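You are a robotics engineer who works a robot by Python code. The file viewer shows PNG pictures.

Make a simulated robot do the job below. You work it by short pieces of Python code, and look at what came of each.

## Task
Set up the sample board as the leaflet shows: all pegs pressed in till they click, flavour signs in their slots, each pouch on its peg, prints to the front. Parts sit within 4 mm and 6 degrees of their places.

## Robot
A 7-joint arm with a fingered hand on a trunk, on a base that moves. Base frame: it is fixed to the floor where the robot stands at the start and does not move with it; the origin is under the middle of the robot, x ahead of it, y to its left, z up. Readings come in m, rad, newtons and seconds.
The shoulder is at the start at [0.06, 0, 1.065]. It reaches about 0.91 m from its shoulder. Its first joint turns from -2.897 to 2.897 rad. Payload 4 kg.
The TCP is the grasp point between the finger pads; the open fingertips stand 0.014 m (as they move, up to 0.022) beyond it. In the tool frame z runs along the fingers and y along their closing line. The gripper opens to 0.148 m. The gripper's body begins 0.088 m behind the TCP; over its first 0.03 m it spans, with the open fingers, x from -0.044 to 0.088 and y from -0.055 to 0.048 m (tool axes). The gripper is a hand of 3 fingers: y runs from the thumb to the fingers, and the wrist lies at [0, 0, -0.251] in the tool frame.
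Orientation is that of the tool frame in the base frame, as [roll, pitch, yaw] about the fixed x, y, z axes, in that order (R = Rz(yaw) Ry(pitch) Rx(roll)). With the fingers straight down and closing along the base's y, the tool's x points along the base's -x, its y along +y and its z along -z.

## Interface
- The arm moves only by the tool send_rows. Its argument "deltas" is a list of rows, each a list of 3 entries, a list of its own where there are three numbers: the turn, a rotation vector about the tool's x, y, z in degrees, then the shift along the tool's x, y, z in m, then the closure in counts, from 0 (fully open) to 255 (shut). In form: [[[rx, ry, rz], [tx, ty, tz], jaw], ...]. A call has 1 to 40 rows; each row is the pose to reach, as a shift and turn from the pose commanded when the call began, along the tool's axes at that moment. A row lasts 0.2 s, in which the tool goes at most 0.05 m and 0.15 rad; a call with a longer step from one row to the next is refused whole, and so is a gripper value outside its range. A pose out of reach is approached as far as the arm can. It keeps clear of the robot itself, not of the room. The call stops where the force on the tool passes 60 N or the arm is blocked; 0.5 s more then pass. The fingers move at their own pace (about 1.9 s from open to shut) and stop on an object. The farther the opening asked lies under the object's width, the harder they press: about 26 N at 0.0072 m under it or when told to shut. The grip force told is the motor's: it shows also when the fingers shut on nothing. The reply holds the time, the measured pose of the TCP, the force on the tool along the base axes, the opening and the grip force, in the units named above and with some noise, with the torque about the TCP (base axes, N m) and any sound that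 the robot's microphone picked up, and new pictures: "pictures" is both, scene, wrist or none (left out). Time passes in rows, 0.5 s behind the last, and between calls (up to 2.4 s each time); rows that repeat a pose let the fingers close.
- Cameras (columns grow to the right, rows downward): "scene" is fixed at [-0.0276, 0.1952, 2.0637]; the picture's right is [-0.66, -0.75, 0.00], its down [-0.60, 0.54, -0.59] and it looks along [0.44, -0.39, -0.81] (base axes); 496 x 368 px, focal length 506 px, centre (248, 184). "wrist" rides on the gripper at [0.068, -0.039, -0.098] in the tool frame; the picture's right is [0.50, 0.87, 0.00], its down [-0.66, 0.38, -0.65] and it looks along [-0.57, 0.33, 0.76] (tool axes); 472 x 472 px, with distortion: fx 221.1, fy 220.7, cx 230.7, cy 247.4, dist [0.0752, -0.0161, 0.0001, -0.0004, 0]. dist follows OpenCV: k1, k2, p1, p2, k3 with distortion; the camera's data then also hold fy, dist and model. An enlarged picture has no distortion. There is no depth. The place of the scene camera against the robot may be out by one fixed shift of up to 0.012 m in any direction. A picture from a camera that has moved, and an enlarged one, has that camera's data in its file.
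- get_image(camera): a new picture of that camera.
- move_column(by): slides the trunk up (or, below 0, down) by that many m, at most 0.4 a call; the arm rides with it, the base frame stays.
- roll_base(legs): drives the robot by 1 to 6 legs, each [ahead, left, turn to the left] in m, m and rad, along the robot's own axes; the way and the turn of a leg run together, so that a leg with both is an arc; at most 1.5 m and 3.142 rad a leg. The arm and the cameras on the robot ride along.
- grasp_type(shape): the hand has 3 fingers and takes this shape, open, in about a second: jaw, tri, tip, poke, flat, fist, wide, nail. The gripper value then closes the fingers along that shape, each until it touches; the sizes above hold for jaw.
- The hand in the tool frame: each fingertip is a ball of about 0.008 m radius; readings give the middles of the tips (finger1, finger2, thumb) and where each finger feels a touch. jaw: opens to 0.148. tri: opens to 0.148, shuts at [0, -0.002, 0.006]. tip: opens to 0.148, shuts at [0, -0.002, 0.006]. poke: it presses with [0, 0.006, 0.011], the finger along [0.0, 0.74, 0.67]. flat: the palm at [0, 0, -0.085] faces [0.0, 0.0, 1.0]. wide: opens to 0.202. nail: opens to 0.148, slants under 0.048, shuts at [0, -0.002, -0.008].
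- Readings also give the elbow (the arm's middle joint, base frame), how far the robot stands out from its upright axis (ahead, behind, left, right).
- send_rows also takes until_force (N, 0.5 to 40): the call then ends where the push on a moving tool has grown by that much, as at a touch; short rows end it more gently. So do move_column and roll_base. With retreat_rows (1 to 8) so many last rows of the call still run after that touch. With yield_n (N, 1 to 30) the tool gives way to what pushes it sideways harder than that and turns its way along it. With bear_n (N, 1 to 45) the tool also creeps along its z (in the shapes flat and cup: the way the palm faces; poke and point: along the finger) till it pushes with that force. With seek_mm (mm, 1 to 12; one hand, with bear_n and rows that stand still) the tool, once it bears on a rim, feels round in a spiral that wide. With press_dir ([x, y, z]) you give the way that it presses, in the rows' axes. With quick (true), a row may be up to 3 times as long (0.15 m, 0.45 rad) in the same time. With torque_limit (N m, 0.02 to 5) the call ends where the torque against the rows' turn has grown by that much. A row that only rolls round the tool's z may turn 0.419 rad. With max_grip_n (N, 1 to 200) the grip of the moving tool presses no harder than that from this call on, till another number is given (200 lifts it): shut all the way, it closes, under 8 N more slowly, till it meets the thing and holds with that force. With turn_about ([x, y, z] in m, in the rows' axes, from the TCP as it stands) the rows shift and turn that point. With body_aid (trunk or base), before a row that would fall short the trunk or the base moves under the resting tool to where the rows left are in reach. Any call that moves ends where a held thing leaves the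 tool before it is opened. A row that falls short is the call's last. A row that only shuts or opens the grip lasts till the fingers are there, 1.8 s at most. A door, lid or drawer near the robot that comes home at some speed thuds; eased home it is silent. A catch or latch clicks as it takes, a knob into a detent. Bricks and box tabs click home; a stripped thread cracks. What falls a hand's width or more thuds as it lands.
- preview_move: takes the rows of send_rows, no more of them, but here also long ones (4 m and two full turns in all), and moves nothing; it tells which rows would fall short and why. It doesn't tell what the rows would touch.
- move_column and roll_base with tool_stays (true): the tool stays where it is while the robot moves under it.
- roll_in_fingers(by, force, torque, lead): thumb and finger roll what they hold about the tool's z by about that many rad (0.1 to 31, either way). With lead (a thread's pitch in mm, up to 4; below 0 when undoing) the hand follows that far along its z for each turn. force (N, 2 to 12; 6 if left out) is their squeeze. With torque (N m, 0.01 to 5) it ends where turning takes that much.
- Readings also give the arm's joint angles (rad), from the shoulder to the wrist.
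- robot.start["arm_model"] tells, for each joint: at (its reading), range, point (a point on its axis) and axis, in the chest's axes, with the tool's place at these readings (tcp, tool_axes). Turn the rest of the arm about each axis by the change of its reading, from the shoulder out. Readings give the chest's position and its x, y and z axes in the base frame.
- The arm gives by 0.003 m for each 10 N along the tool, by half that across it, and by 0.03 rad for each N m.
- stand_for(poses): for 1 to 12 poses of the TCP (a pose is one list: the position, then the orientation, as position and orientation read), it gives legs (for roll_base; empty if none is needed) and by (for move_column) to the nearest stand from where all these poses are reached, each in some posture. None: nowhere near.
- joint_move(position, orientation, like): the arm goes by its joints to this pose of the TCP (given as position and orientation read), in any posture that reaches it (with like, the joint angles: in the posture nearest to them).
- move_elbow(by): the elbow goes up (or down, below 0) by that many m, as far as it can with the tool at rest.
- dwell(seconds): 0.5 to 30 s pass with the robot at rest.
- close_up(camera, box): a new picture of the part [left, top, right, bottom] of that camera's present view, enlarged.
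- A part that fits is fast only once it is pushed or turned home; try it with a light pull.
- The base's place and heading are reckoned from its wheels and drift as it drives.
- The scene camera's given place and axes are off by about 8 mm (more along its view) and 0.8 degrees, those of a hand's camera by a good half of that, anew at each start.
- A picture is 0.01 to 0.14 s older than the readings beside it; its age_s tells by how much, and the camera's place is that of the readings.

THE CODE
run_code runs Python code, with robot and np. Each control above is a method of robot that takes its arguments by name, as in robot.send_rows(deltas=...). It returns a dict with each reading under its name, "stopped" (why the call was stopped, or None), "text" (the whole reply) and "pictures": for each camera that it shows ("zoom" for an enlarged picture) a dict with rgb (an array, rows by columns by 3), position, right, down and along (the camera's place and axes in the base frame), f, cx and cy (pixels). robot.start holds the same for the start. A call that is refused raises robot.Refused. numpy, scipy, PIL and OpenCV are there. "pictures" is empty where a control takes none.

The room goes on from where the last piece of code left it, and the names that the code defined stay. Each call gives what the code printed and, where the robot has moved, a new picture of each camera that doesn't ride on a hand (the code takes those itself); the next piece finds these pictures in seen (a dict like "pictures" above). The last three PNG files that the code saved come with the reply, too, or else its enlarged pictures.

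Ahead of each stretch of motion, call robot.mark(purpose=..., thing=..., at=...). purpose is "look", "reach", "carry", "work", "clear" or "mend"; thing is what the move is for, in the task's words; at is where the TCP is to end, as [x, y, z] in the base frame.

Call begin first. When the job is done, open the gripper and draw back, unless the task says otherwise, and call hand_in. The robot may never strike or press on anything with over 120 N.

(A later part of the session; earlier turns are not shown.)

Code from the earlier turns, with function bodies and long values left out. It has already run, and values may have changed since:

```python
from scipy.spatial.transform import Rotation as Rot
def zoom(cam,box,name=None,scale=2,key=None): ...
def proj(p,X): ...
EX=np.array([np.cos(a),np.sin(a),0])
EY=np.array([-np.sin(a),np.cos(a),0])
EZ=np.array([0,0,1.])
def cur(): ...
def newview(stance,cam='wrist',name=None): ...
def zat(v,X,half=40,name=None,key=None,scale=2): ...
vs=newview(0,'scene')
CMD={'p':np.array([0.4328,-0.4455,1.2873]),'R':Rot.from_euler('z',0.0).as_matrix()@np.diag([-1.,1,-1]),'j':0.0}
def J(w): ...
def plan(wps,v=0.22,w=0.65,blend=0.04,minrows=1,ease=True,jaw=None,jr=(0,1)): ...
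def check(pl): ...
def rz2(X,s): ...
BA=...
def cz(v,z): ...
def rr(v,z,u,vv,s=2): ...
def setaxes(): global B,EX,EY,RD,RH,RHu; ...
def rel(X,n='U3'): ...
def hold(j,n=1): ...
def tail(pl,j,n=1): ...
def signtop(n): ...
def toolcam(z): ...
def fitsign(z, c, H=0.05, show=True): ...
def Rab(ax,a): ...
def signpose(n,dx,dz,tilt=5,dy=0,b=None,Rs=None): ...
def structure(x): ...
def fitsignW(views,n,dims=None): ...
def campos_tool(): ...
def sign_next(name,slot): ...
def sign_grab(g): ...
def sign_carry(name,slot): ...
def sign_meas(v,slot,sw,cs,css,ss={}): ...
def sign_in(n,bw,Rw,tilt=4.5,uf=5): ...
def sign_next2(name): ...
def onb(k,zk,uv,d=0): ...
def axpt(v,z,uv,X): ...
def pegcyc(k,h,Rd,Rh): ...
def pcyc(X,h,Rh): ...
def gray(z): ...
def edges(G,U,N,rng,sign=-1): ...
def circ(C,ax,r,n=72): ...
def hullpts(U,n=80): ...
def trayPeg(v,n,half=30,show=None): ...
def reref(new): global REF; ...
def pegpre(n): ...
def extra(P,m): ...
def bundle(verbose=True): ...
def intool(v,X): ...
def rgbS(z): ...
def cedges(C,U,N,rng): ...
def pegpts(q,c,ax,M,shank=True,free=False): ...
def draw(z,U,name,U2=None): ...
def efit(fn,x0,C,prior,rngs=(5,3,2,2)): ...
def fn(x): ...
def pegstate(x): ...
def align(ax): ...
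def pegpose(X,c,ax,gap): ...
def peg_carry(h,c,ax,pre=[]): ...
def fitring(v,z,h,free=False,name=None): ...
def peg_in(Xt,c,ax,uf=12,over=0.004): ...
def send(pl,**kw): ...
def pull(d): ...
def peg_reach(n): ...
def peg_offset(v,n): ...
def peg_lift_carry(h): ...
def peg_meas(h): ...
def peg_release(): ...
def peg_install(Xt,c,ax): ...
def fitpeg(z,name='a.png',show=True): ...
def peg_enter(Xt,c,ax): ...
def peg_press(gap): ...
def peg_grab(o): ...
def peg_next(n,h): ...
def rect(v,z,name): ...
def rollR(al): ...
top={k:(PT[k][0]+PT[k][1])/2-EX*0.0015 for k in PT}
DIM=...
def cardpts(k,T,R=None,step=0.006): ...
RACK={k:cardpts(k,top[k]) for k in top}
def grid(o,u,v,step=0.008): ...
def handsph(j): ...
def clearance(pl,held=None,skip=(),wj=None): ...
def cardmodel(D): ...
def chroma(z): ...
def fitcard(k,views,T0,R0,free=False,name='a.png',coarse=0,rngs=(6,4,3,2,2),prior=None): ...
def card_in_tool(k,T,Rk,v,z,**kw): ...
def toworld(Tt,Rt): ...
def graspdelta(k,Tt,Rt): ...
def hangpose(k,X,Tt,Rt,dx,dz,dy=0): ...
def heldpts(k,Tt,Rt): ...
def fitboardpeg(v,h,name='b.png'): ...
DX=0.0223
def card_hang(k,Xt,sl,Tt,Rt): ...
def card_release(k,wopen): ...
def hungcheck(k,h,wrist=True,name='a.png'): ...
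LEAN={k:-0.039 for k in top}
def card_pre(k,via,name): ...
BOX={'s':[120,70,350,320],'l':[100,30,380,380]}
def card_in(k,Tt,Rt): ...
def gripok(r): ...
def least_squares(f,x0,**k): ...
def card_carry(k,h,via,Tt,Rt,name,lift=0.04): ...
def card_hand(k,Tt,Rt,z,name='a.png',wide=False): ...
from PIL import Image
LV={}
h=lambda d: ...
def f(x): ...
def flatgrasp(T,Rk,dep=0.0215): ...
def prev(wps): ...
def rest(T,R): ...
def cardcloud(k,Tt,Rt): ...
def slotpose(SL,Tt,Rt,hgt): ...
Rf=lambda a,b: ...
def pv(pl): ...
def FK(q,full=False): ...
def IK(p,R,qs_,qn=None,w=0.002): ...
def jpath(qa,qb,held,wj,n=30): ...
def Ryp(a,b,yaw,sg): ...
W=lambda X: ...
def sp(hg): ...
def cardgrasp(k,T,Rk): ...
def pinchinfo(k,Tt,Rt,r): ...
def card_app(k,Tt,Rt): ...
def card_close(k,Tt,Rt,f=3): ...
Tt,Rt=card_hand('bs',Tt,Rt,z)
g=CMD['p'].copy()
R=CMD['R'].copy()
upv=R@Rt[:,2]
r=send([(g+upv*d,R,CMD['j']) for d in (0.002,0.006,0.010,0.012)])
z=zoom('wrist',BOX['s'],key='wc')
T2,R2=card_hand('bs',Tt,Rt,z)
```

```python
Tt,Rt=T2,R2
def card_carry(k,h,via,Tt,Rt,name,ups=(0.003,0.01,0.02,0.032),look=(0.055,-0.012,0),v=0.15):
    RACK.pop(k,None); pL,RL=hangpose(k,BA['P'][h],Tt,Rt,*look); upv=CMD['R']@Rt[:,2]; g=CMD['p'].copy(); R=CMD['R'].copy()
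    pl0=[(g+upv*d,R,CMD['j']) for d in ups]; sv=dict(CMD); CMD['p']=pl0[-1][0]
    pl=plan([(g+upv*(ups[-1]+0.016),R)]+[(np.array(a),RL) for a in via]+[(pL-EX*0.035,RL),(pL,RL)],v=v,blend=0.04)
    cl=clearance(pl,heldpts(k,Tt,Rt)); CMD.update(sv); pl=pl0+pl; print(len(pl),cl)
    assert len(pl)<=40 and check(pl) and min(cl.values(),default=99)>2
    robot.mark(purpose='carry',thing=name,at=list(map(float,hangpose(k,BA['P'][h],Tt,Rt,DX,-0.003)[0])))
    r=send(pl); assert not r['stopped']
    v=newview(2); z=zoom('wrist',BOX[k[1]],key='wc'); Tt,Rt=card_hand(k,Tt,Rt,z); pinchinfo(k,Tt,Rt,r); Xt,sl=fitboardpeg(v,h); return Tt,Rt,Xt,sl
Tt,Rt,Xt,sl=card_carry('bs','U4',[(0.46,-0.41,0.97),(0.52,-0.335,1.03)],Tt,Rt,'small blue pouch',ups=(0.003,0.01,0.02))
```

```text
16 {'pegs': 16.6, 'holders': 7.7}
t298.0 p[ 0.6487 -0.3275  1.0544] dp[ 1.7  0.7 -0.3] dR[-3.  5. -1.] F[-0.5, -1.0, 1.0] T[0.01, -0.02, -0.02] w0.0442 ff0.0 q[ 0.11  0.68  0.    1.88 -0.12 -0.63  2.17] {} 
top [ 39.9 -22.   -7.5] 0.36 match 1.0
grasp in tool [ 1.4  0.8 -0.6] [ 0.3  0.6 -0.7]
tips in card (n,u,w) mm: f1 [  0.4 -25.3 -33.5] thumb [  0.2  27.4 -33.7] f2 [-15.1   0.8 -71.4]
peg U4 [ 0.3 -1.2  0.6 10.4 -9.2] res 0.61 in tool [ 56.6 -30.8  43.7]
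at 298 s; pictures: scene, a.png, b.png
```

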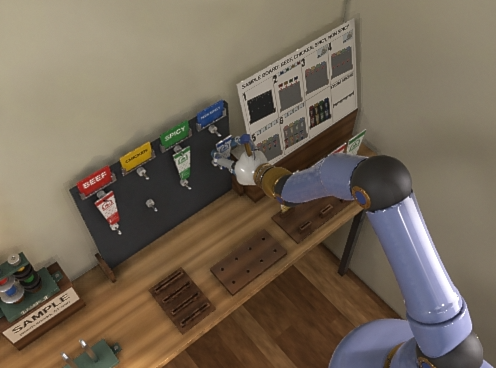

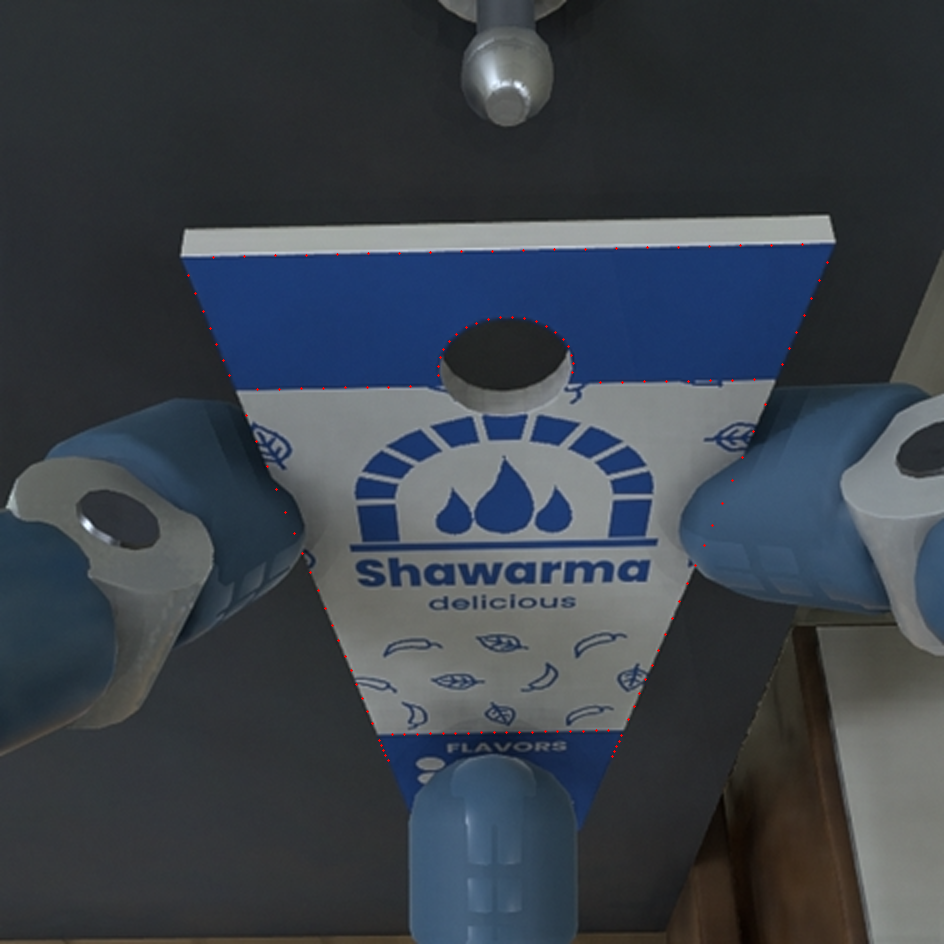

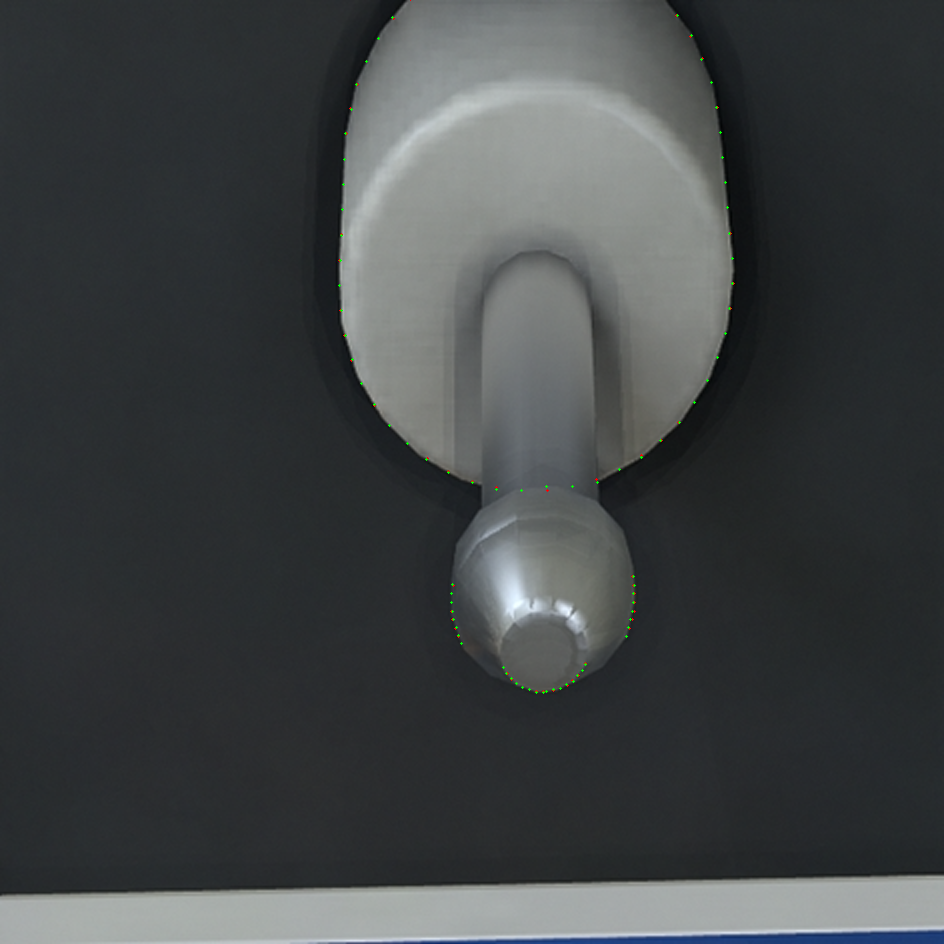

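```python
def card_hang(k,Xt,sl,Tt,Rt):
    Rm_=Rot.from_matrix([cur()[1],campos_tool()[1]]).mean().as_matrix(); Xw=CMD['p']+Rm_@Xt
    w=[hangpose(k,Xw,Tt,Rt,dx,dz+sl[1]*s,sl[0]*s) for dx,dz,s in [(0.046,0,0.033),(0.028,0,0.033),(DX,-0.0005,DX),(DX,-0.003,DX)]]
    pl=plan(w,v=0.024,blend=0.003,ease=False); assert check(pl); print(clearance(pl))
    r=send(pl,until_force=2.5); print('left',np.round((w[-1][0]-CMD['p'])@B*1000,1))
    z=zoom('wrist',BOX[k[1]],key='wc'); T2,R2=card_hand(k,Tt,Rt,z); pinchinfo(k,T2,R2,r); print('moved in grip',np.round((T2-Tt)@Rt*1000,1),np.round(np.degrees(Rot.from_matrix(Rt.T@R2).as_rotvec()),1)); return T2,R2
Tt,Rt=card_hang('bs',Xt,sl,Tt,Rt)
```

```text
{'board': 12.5, 'pegs': 23.7}
t300.1 p[ 0.6773 -0.3305  1.062 ] dp[-1.1 -0.6 -1.3] dR[ 1.  3. -0.] F[0.0, -0.2, 0.5] T[0.03, -0.01, 0.03] w0.0442 ff0.0 q[ 0.13  0.72  0.02  1.76 -0.13 -0.54  2.18] {} 
left [0.1 0.1 0.3]
top [ 40.5 -22.6  -9.2] 0.33 match 0.97
grasp in tool [ 2.3  0.3 -0.8] [ 1.1  2.4 -0.9]
tips in card (n,u,w) mm: f1 [  0.5 -25.3 -35.1] thumb [  0.2  27.4 -35. ] f2 [-16.3   0.9 -72.3]
moved in grip [-1.3  0.2  1.4] [-0.3 -2.  -0.2]
at 300 s; pictures: scene, a.png
```

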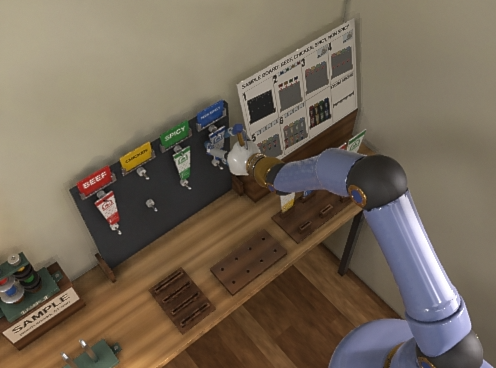

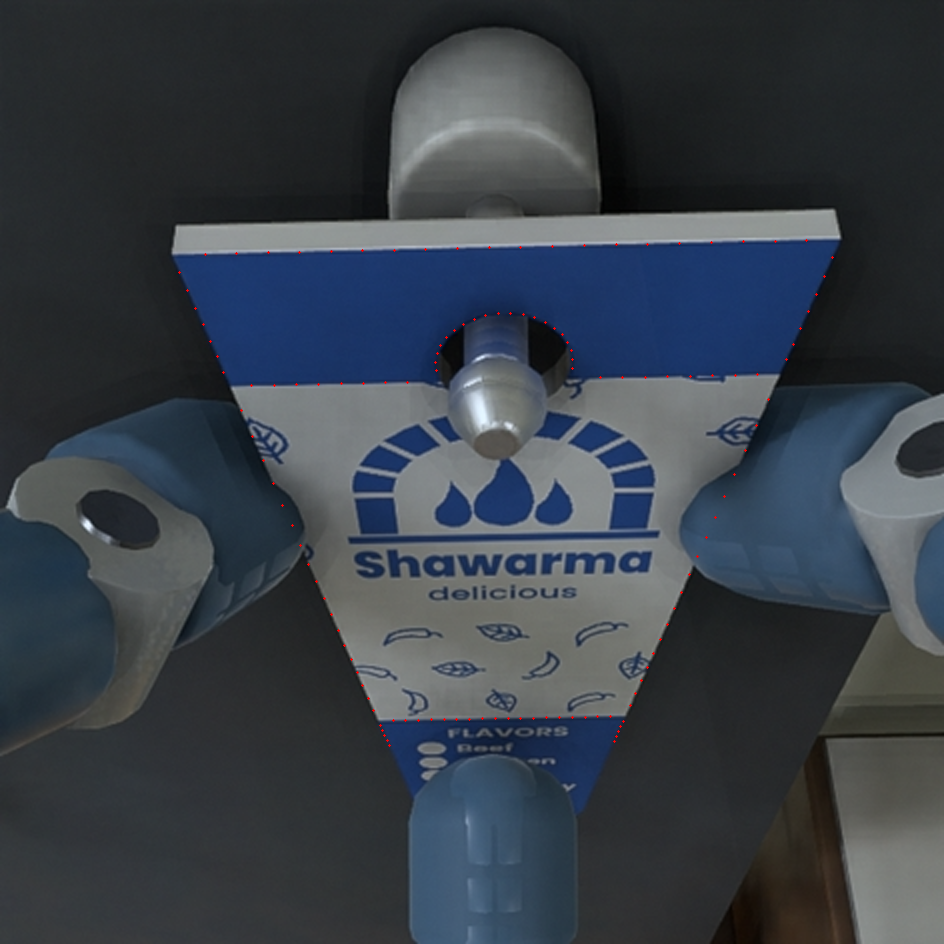

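```python
def onpeg(k,h,Tt,Rt):
    v=newview(2); Xt,sl=fitboardpeg(v,h); hole=Tt+Rt@np.array([0.0016,0,-DIM[k[1]]['hd']])
    d=(CMD['R']@(hole-Xt))@B; print('hole from peg base (mm)',np.round(d*1000,1)); return d
d=onpeg('bs','U4',Tt,Rt)
```

```text
peg U4 [ 0.3  0.   0.7 11.1 -7.3] res 0.34 in tool [ 41.2 -23.4  18.9]
hole from peg base (mm) [-24.6  -0.4  -2.8]
at 300 s; pictures: b.png
```

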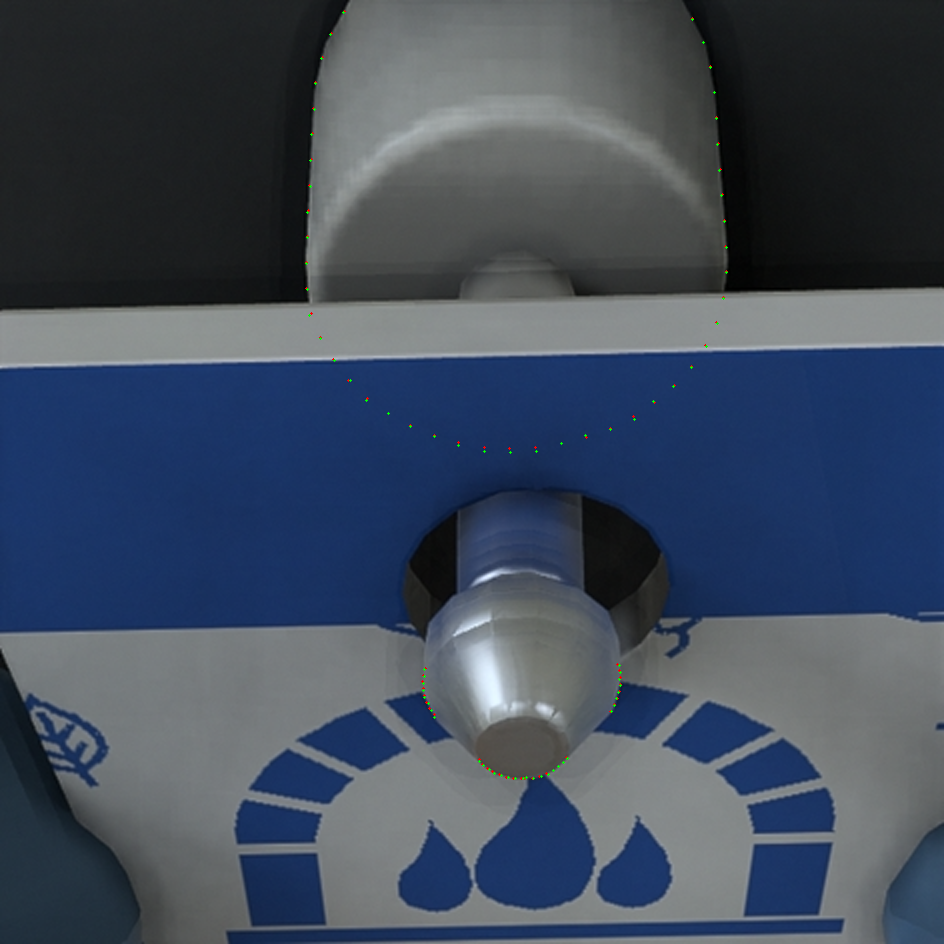

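```python
def card_release(k,d):
    p,R=CMD['p'].copy(),CMD['R'].copy(); rc=cardgrasp(k,np.zeros(3),np.eye(3))[2]; j=J(2*(rc+0.006)-0.016); j0=CMD['j']; ex=-DX-d[0]; pl=[]
    if abs(ex)>0.001:
        pl=[(p+EZ*0.001+EX*ex*0.3,R,j0),(p+EZ*0.001+EX*ex,R,j0)]; p=p+EX*ex+EZ*0.0003; pl+=[(p,R,j0)]; send(pl)
    robot.mark(purpose='clear',thing='pouch',at=list(map(float,p-EX*0.05)))
    return send([(p,R,j),(p,R,j)]+[(p-EX*a,R,j) for a in (0.006,0.02,0.037,0.05)])
r=card_release('bs',d); T,Rk=hungcheck('bs','U4'); v=newview(2); Xt,sl=fitboardpeg(v,'U4')
```

```text
t301.1 p[ 0.6803 -0.3312  1.0625] dp[-0.3 -1.1 -0.8] dR[1. 3. 2.] F[0.4, 0.4, -0.4] T[0.01, -0.02, 0.0] w0.0443 ff0.1 q[ 0.13  0.72  0.02  1.74 -0.13 -0.53  2.18] {} 
t303.5 p[ 0.6312 -0.3272  1.0644] dp[0.5 1.  1.1] dR[2. 1. 2.] F[0.0, 0.4, -0.1] T[0.01, -0.02, -0.02] w0.0607 ff0.0 q[ 0.14  0.62  0.02  1.95 -0.12 -0.64  2.16] {} 
hung bs hole [-21.7  -0.4  -2.8] rot deg [ 0.7 -1.3 -0.1] 0.34
peg U4 [-0.3  0.3  0.2  7.3 -6.9] res 0.59 in tool [ 54.9 -30.5  62.8]
at 303 s; pictures: scene, a.png, b.png
```

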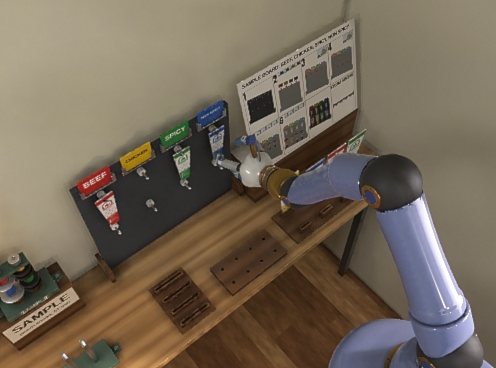

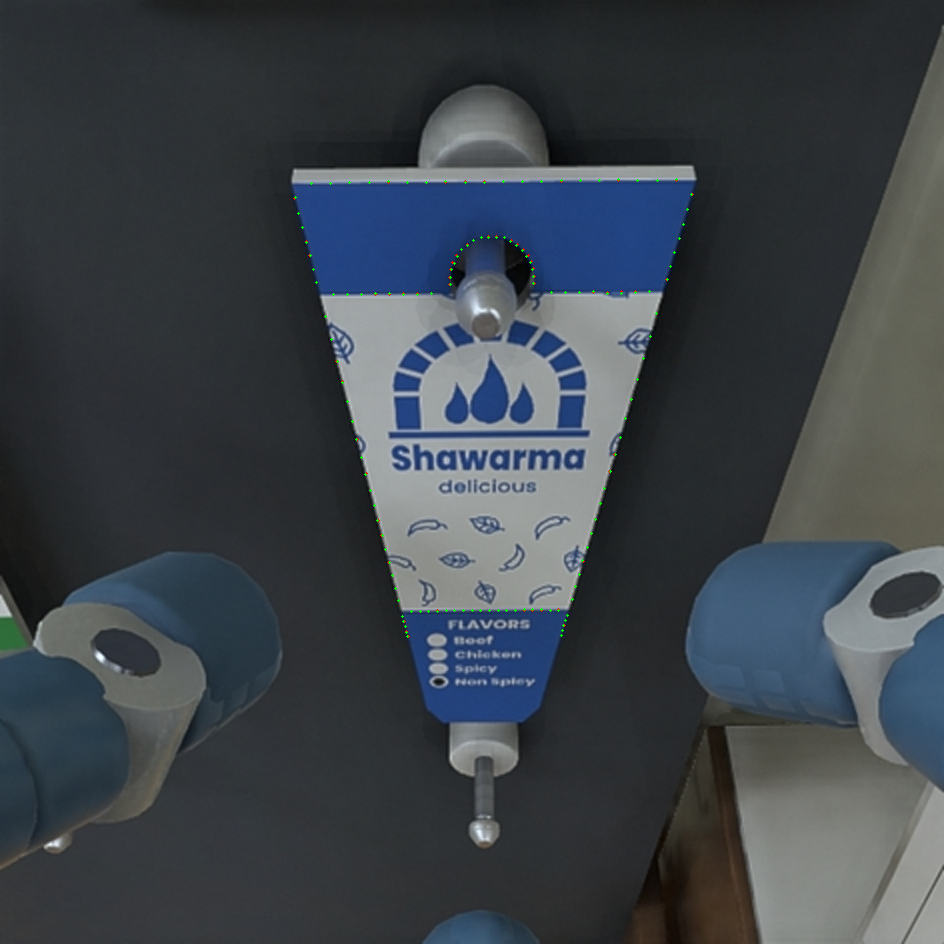

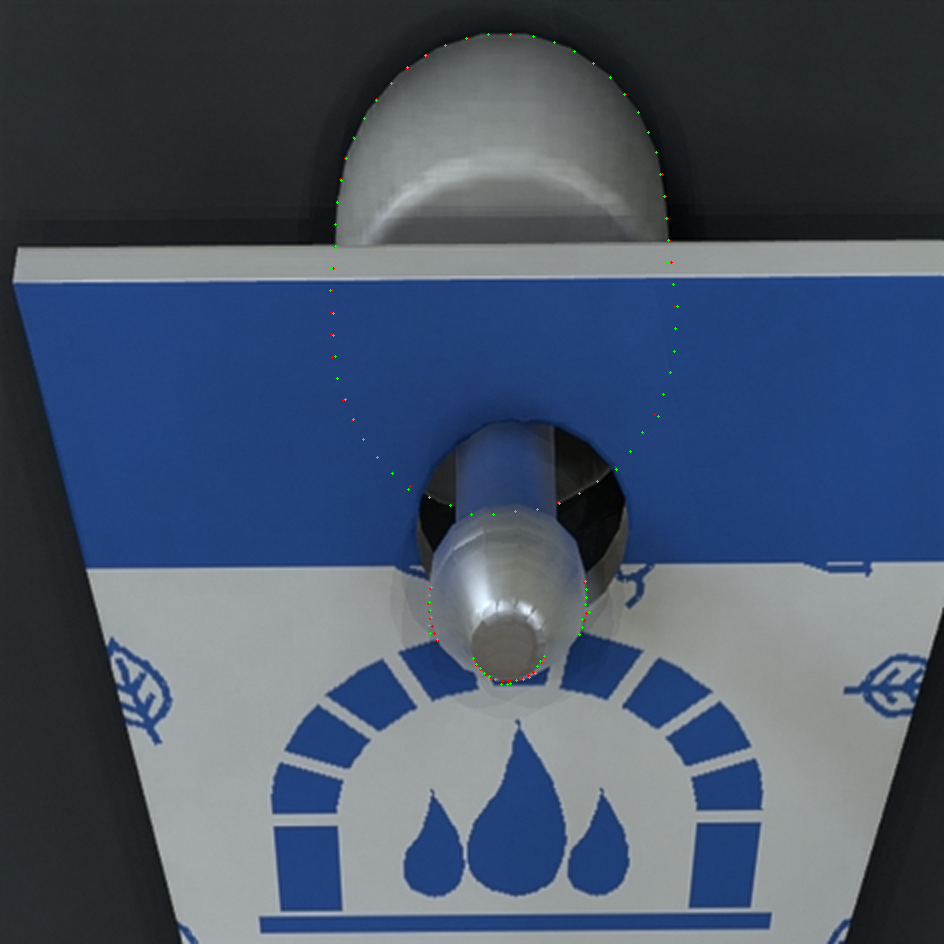

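```python
def card_pre(k,via,name,T0=None,R0=None,op=0.0055):
    if T0 is None: R0=Rab(EY,LEAN[k])@B; T0=top[k]-EX*0.0015+EZ*0.0007
    gp,gR,rc=cardgrasp(k,T0,R0); wo=2*(rc+op)-0.016; n=R0[:,0]
    pl=plan([(np.array(a),gR) for a in via]+[(gp-n*0.055+EZ*0.025,gR),(gp-n*0.045,gR)],v=0.2,blend=0.05,jaw=J(wo)); cl=clearance(pl); print(len(pl),cl)
    assert check(pl) and min(cl.values(),default=99)>5
    robot.mark(purpose='reach',thing=name,at=list(map(float,gp))); r=send(pl)
    v=newview(2); z=zat(v,T0-EZ*DIM[k[1]]['H']*0.33,100 if k[1]=='s' else 150); Tt,Rt,res_=card_in_tool(k,T0,R0,v,z,coarse=24); print('res',res_); graspdelta(k,Tt,Rt); return Tt,Rt
def card_close(k,Tt,Rt,f=2.5,under=0.004):
    p,R,rc=cardgrasp(k,Tt,Rt); n=Rt[:,0]; p=p+n*0.0002; assert np.linalg.norm(p)<0.004 and Rot.from_matrix(R).magnitude()<0.03
    g=CMD['p']+CMD['R']@p; Rg=CMD['R'].copy(); wc=2*rc-0.016
    r=send([(g,Rg,J(wc+0.005)),(g,Rg,J(wc-under)),(g,Rg,J(wc-under))],max_grip_n=f)
    z=zoom('wrist',BOX[k[1]],key='wc'); T2,R2=card_hand(k,Tt-p,Rt,z); pinchinfo(k,T2,R2,r); return r,T2,R2
Tt,Rt=card_pre('ys',[(0.52,-0.35,1.05),(0.41,-0.56,0.99)],'small yellow pouch')
v=newview(2)
for k in ['rl','gl']:
    z=zat(v,top[k]-EZ*0.085,150); LV.setdefault(k,[]).append((cz(v,z),z))
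```

```text
16 {}
t307.0 p[ 0.3816 -0.703   0.8552] dp[-2.9 -0.6 -0. ] dR[ 0.  1. -0.] F[0.4, 0.6, 1.1] T[0.01, 0.01, -0.01] w0.0612 ff0.0 q[ 0.95  1.26 -0.29  1.62 -1.07 -1.36  2.49] {} 
res 0.42
grasp in tool [12.1 -8.5 43.4] [ 0.1  0.3 -0. ]
at 307 s; pictures: scene, a.png
```

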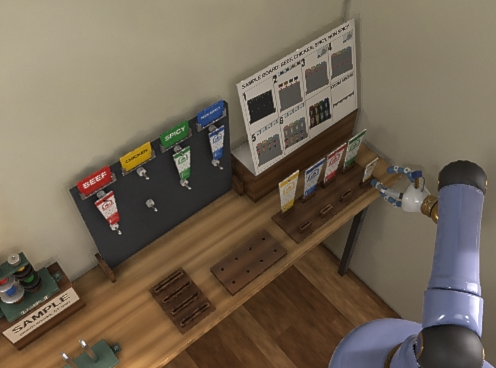

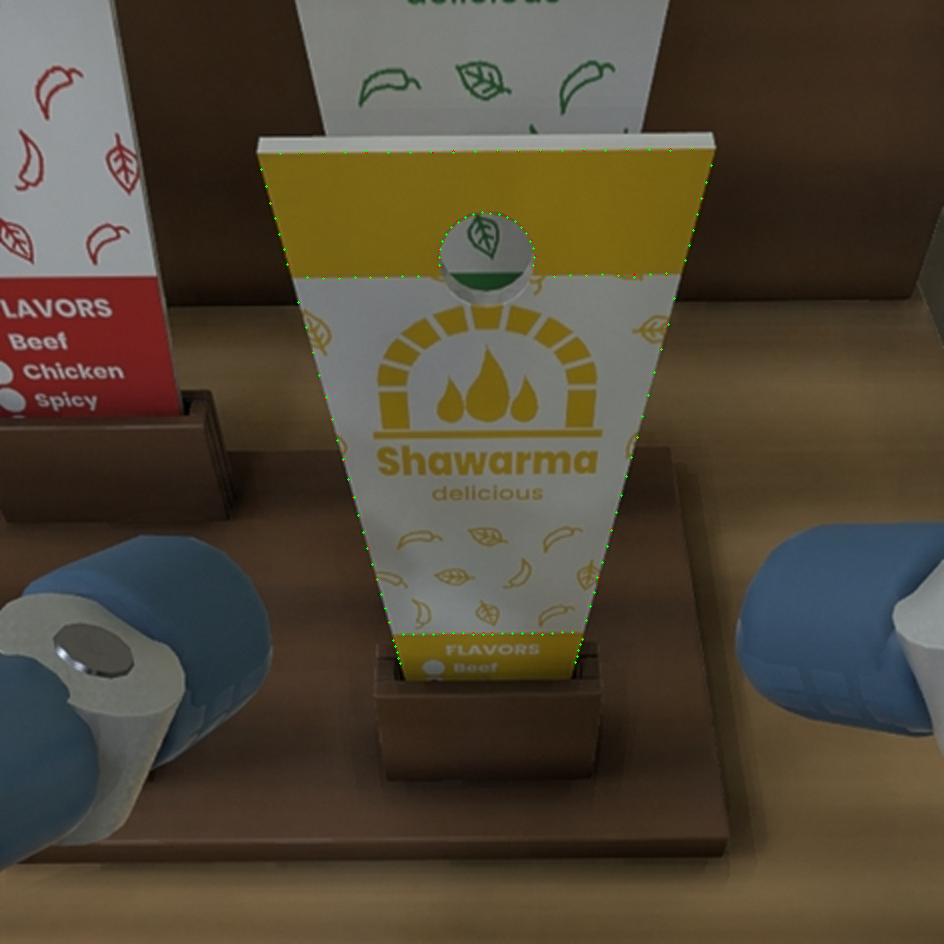

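```python
Tt,Rt=card_app('ys',Tt,Rt)
r,Tt,Rt=card_close('ys',Tt,Rt)
```

```text
{'table': 18.6, 'holders': 4.6, 'rackbase': 18.5, 'tablefront': 18.3, 'rack ys': 0.7}
t309.4 p[ 0.4298 -0.7032  0.8562] dp[ 0.1  0.1 -0.1] dR[0. 8. 0.] F[0.4, -0.4, -0.4] T[0.01, 0.03, 0.01] w0.0612 ff0.0 q[ 0.89  1.28 -0.27  1.54 -1.01 -1.28  2.54] {} 
top [ 40.1 -21.7  -6.9] 0.33 match 1.0
grasp in tool [ 1.2  0.7 -0.4] [ 0.2  0.2 -0. ]
tips in card (n,u,w) mm: f1 [  1.4 -31.9 -29.1] thumb [  1.4  34.5 -28.9] f2 [-19.2   1.1 -82.3]
t310.7 p[ 0.4287 -0.7042  0.8576] dp[-0.8  0.1  0.3] dR[0. 8. 0.] F[-0.6, -0.6, 0.7] T[-0.02, -0.02, 0.01] w0.0483 ff1.9 q[ 0.89  1.28 -0.27  1.53 -1.02 -1.28  2.54] {'mean force': [-0.32, 0.1, -0.12], 'touch': [[0.0238, 0.0097, 0.0058], None, [0.0038, -0.0256, 0.0047]]} 
top [ 38.5 -21.4  -7.7] 0.28 match 1.0
grasp in tool [-0.5  0.6 -0.6] [0.5 0.7 0.6]
tips in card (n,u,w) mm: f1 [  0.8 -27.4 -31.9] thumb [  1.4  26.9 -32. ] f2 [-15.5   0.  -74.2]
touch [[0.9, -19.9, -31.1], None, [-0.1, 20.7, -30.8]]
at 311 s; pictures: scene, a.png
```

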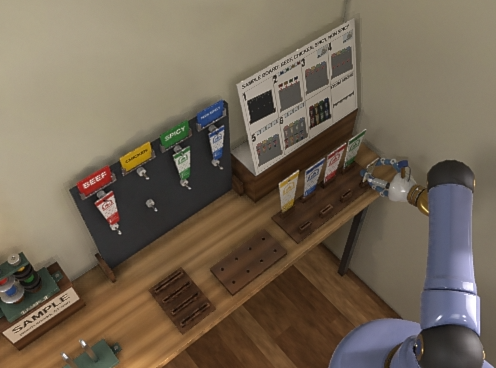

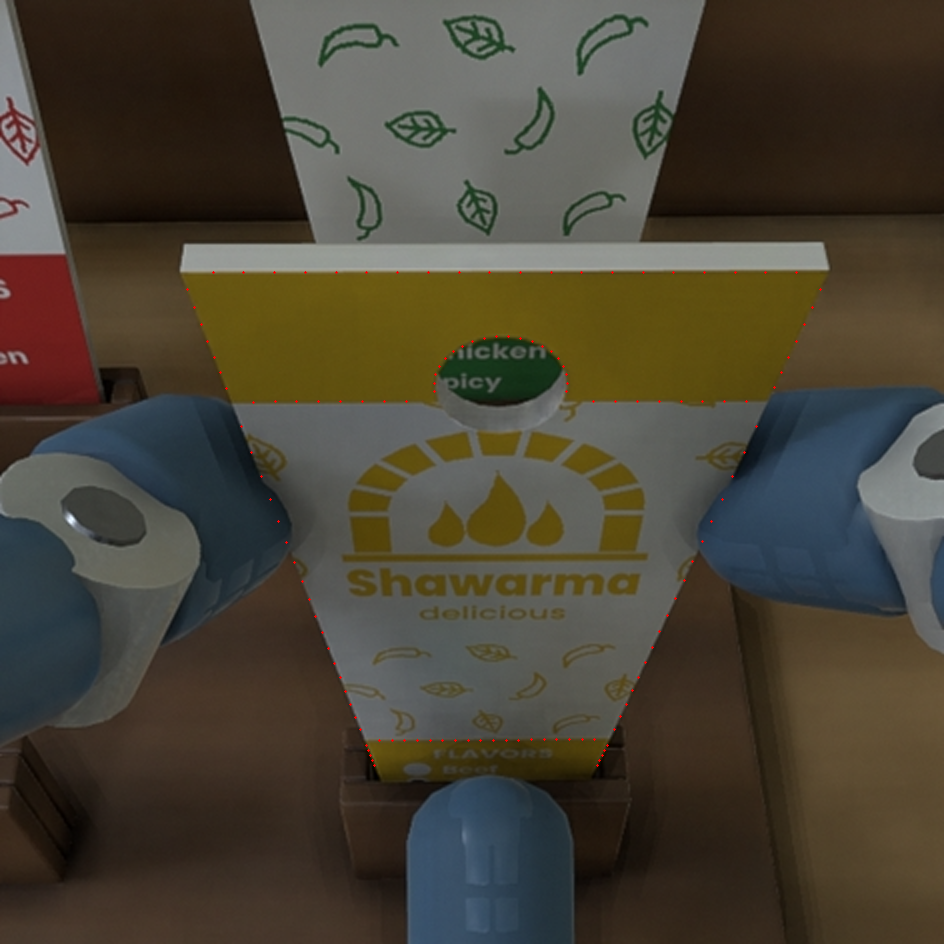

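```python
def card_lift(k,h,Tt,Rt,name):
    g=CMD['p'].copy(); R=CMD['R'].copy(); upv=R@Rt[:,2]
    robot.mark(purpose='carry',thing=name,at=list(map(float,hangpose(k,BA['P'][h],Tt,Rt,DX,-0.003)[0])))
    r=send([(g+upv*d,R,CMD['j']) for d in (0.002,0.007,0.013,0.017)])
    z=zoom('wrist',BOX[k[1]],key='wc'); T2,R2=card_hand(k,Tt,Rt,z); pinchinfo(k,T2,R2,r); print('moved in grip',np.round((T2-Tt)@Rt*1000,1),np.round(np.degrees(Rot.from_matrix(Rt.T@R2).as_rotvec()),1)); return T2,R2
Tt,Rt=card_lift('ys','U2',Tt,Rt,'small yellow pouch')
```

```text
t311.8 p[ 0.4268 -0.7035  0.8744] dp[-1.7  0.6 -0.1] dR[-0.  9. -3.] F[-0.6, -0.4, 0.4] T[0.02, -0.03, -0.02] w0.0479 ff2.0 q[ 0.89  1.23 -0.28  1.56 -1.03 -1.28  2.55] {'touch': [[0.0233, 0.0101, 0.0053], None, [0.0041, -0.0265, 0.0052]]} 
top [ 38.3 -21.2  -7.9] 0.51 match 0.99
grasp in tool [-0.7  0.6 -0.6] [1.1 0.9 0.8]
tips in card (n,u,w) mm: f1 [  0.7 -27.5 -31.6] thumb [  1.6  26.8 -32. ] f2 [-16.3  -0.1 -72.1]
touch [[0.2, -20.1, -31.2], None, [0.8, 21.3, -30.2]]
moved in grip [-0.3 -0.1 -0.2] [ 0.4 -0.4  0.3]
at 312 s; pictures: scene, a.png
```

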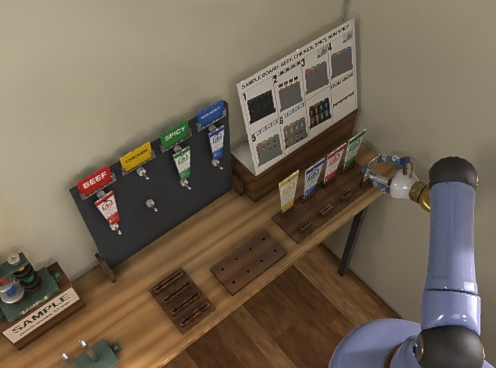

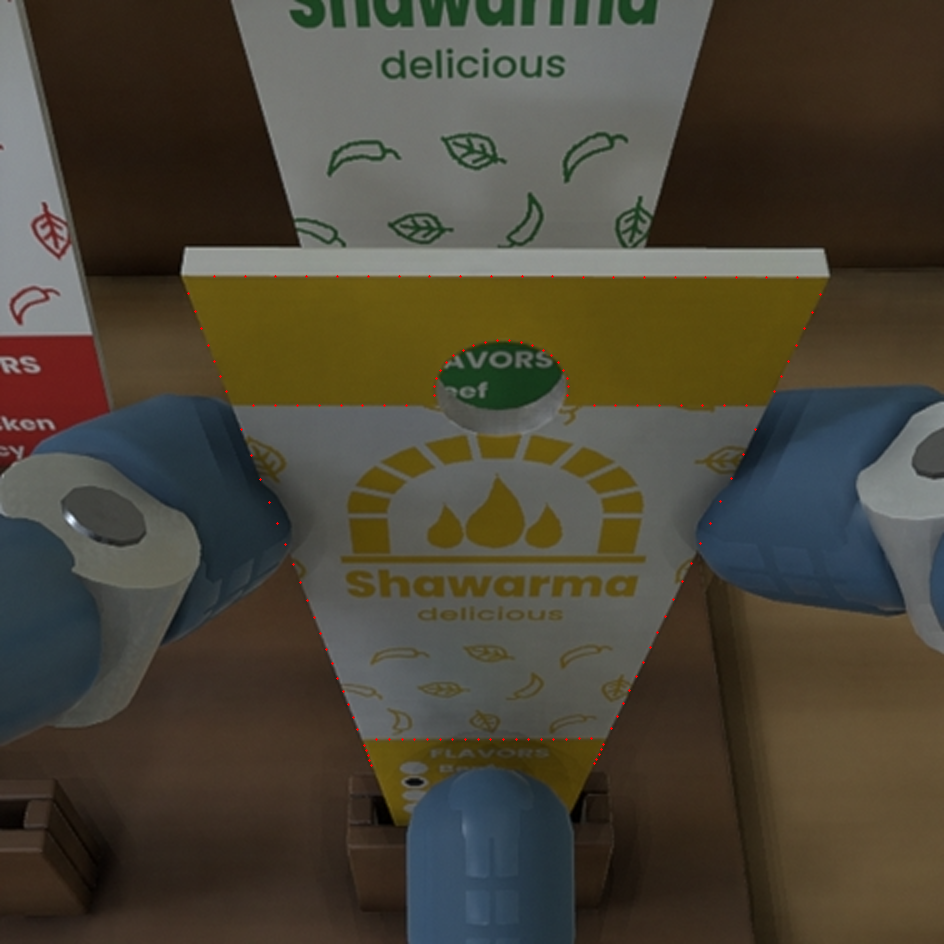

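```python
Tt,Rt,Xt,sl=card_carry('ys','U2',[(0.44,-0.64,0.945),(0.465,-0.38,0.99)],Tt,Rt,'small yellow pouch',ups=(0.004,0.014),look=(0.055,-0.010,0),v=0.17)
```

```text
25 {'pegs': 16.7, 'holders': 6.7}
t317.2 p[ 0.6569 -0.1131  1.0573] dp[ 1.   0.2 -0.6] dR[-0.  3. -4.] F[0.5, 0.0, 0.2] T[0.05, 0.0, 0.0] w0.0479 ff3.0 q[-0.32  0.74  0.04  1.72  0.71 -0.62  1.6 ] {'touch': [[0.0243, 0.0098, 0.0044], None, [0.004, -0.026, 0.0042]]} 
top [ 39.1 -22.4  -7.6] 0.33 match 1.0
grasp in tool [ 0.4  0.1 -0.7] [ 0.5  0.5 -0.2]
tips in card (n,u,w) mm: f1 [  0.8 -26.1 -32. ] thumb [  1.2  26.7 -32.6] f2 [-16.3   0.5 -73.2]
touch [[-0.7, -20.4, -31.3], None, [-0.6, 20.7, -30.9]]
peg U2 [ 0.6 -0.4  0.3 -6.1  8.1] res 0.61 in tool [ 56.1 -30.6  43.3]
at 317 s; pictures: scene, a.png, b.png
```

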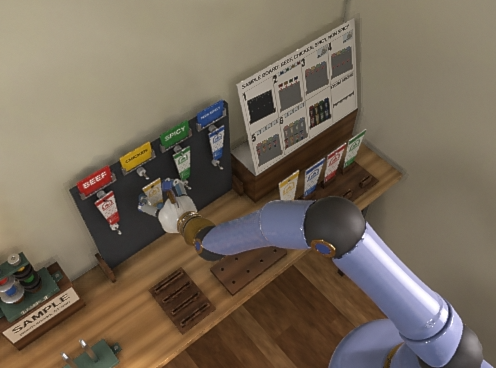

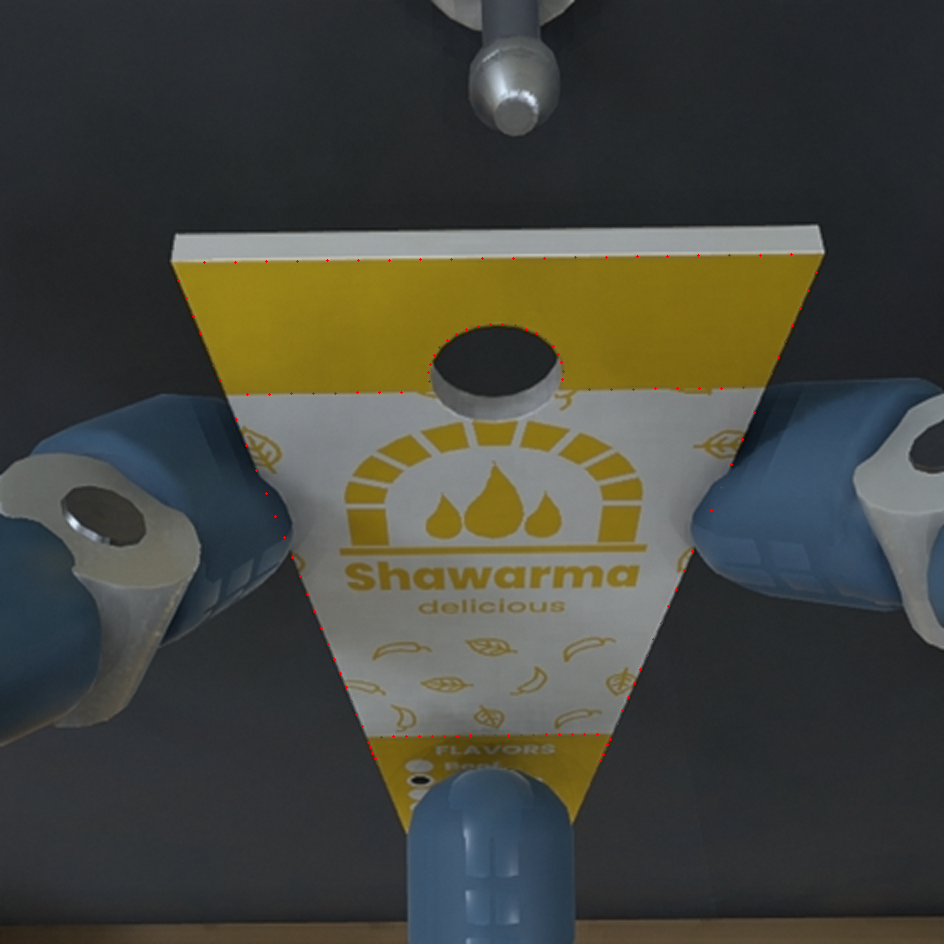

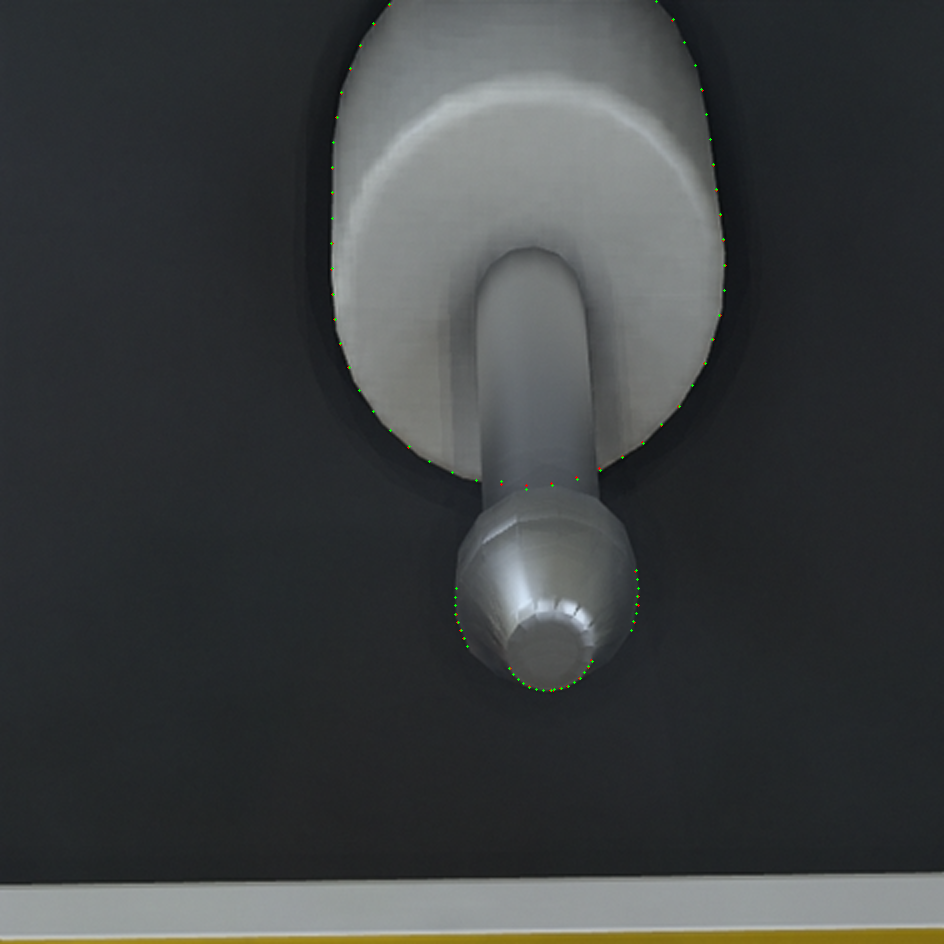

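```python
def card_hang(k,h,Xt,sl,Tt,Rt,pre=()):
    Rm_=Rot.from_matrix([cur()[1],campos_tool()[1]]).mean().as_matrix(); Xw=CMD['p']+Rm_@Xt
    w=[hangpose(k,Xw,Tt,Rt,dx,dz+sl[1]*s,sl[0]*s) for dx,dz,s in list(pre)+[(0.046,0.0003,0.033),(0.028,0.0003,0.033),(DX-0.0004,0,DX),(DX-0.0004,-0.0022,DX)]]
    pl=plan(w,v=0.024,blend=0.003,ease=False); assert check(pl); print(clearance(pl))
    r=send(pl,until_force=2.5); print('left',np.round((w[-1][0]-CMD['p'])@B*1000,1))
    z=zoom('wrist',BOX[k[1]],key='wc'); T2,R2=card_hand(k,Tt,Rt,z); pinchinfo(k,T2,R2,r); print('moved in grip',np.round((T2-Tt)@Rt*1000,1),np.round(np.degrees(Rot.from_matrix(Rt.T@R2).as_rotvec()),1))
    return T2,R2,onpeg(k,h,T2,R2)
Tt,Rt,d=card_hang('ys','U2',Xt,sl,Tt,Rt)
```

```text
{'board': 11.0, 'pegs': 21.9}
t319.4 p[ 0.6893 -0.1162  1.0656] dp[ 1.4 -0.7 -0.5] dR[-5.  2. -5.] F[-0.7, -0.1, -0.2] T[0.0, 0.01, -0.04] w0.0479 ff2.6 q[-0.3   0.78  0.03  1.6   0.72 -0.55  1.56] {'touch': [[0.0256, 0.0101, 0.0054], None, [0.0038, -0.0262, 0.0051]]} 
left [-0.4  0.3  0.3]
top [ 39.2 -22.4  -7.7] 0.4 match 1.0
grasp in tool [ 0.4  0.1 -0.8] [ 0.6  0.5 -0.1]
tips in card (n,u,w) mm: f1 [  0.9 -26.1 -32.1] thumb [  1.3  26.7 -32.7] f2 [-16.3   0.5 -73.3]
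touch [[0.6, -21.3, -30.8], None, [0.3, 21.0, -31.4]]
moved in grip [-0.  -0.   0.1] [ 0. -0.  0.]
peg U2 [ 0.4 -0.9  0.6 -7.2 13.3] res 0.41 in tool [ 38.2 -22.7  17.6]
hole from peg base (mm) [-21.8  -0.7  -2.2]
at 319 s; pictures: scene, a.png, b.png
```

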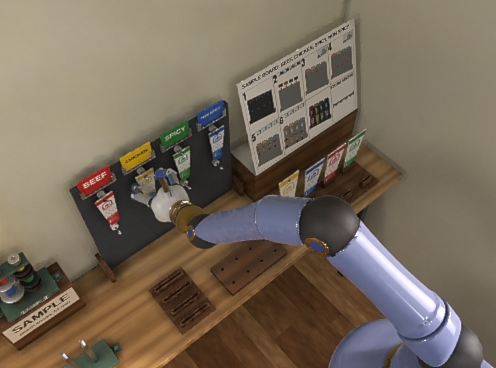

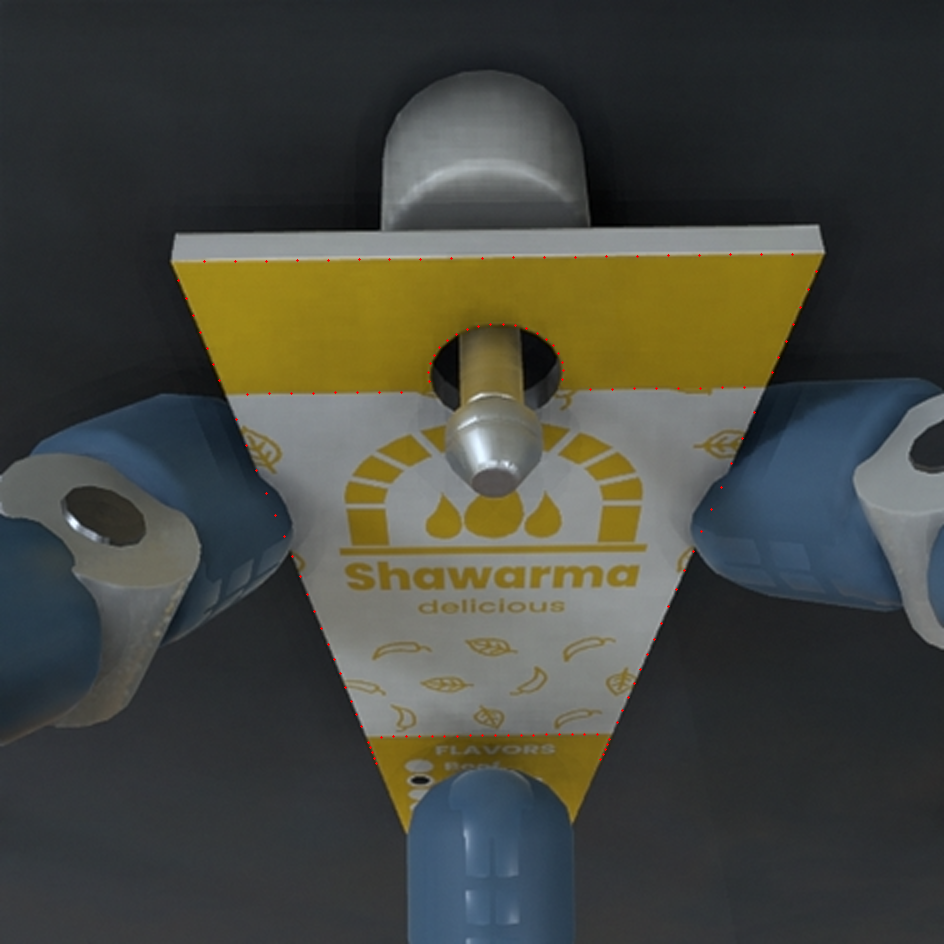

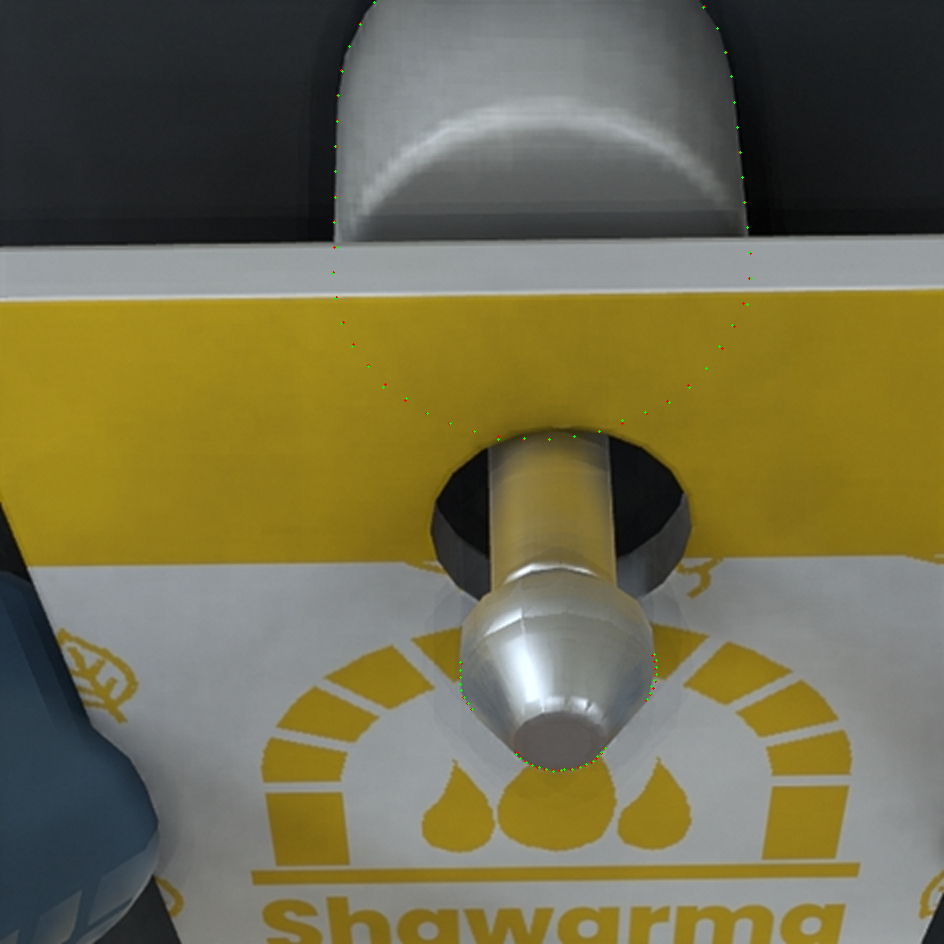

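```python
r=card_release('ys',d); T,Rk=hungcheck('ys','U2')
# pictures of the large pouches from the scene camera, for their sizes
for k in ['yl','bl','rl','gl']:
    u=proj(vs['pic'],top[k]-EZ*0.07); z=zoom('scene',[u[0]-40,u[1]-30,u[0]+40,u[1]+30]); LV.setdefault(k,[]).append((cz(vs,z),z))
print({k:len(a) for k,a in LV.items()})
Image.fromarray(np.vstack([np.hstack([np.array(Image.fromarray(a[i][1]['rgb']).resize((400,400))) if i<len(a) else np.zeros((400,400,3),np.uint8) for i in range(3)]) for k,a in LV.items()])).save('b.png')
```

```text
t321.9 p[ 0.6385 -0.1133  1.0651] dp[ 0.1  0.5 -0.7] dR[-2.  0. -4.] F[-1.0, 0.1, 0.3] T[0.0, -0.01, 0.0] w0.0610 ff0.2 q[-0.31  0.69  0.07  1.81  0.68 -0.66  1.63] {} 
hung ys hole [-21.5  -0.4  -2.4] rot deg [ 0.1 -0.4 -0.3] 0.32
{'bl': 3, 'rl': 3, 'gl': 3, 'yl': 2}
at 322 s; pictures: scene, a.png, b.png
```

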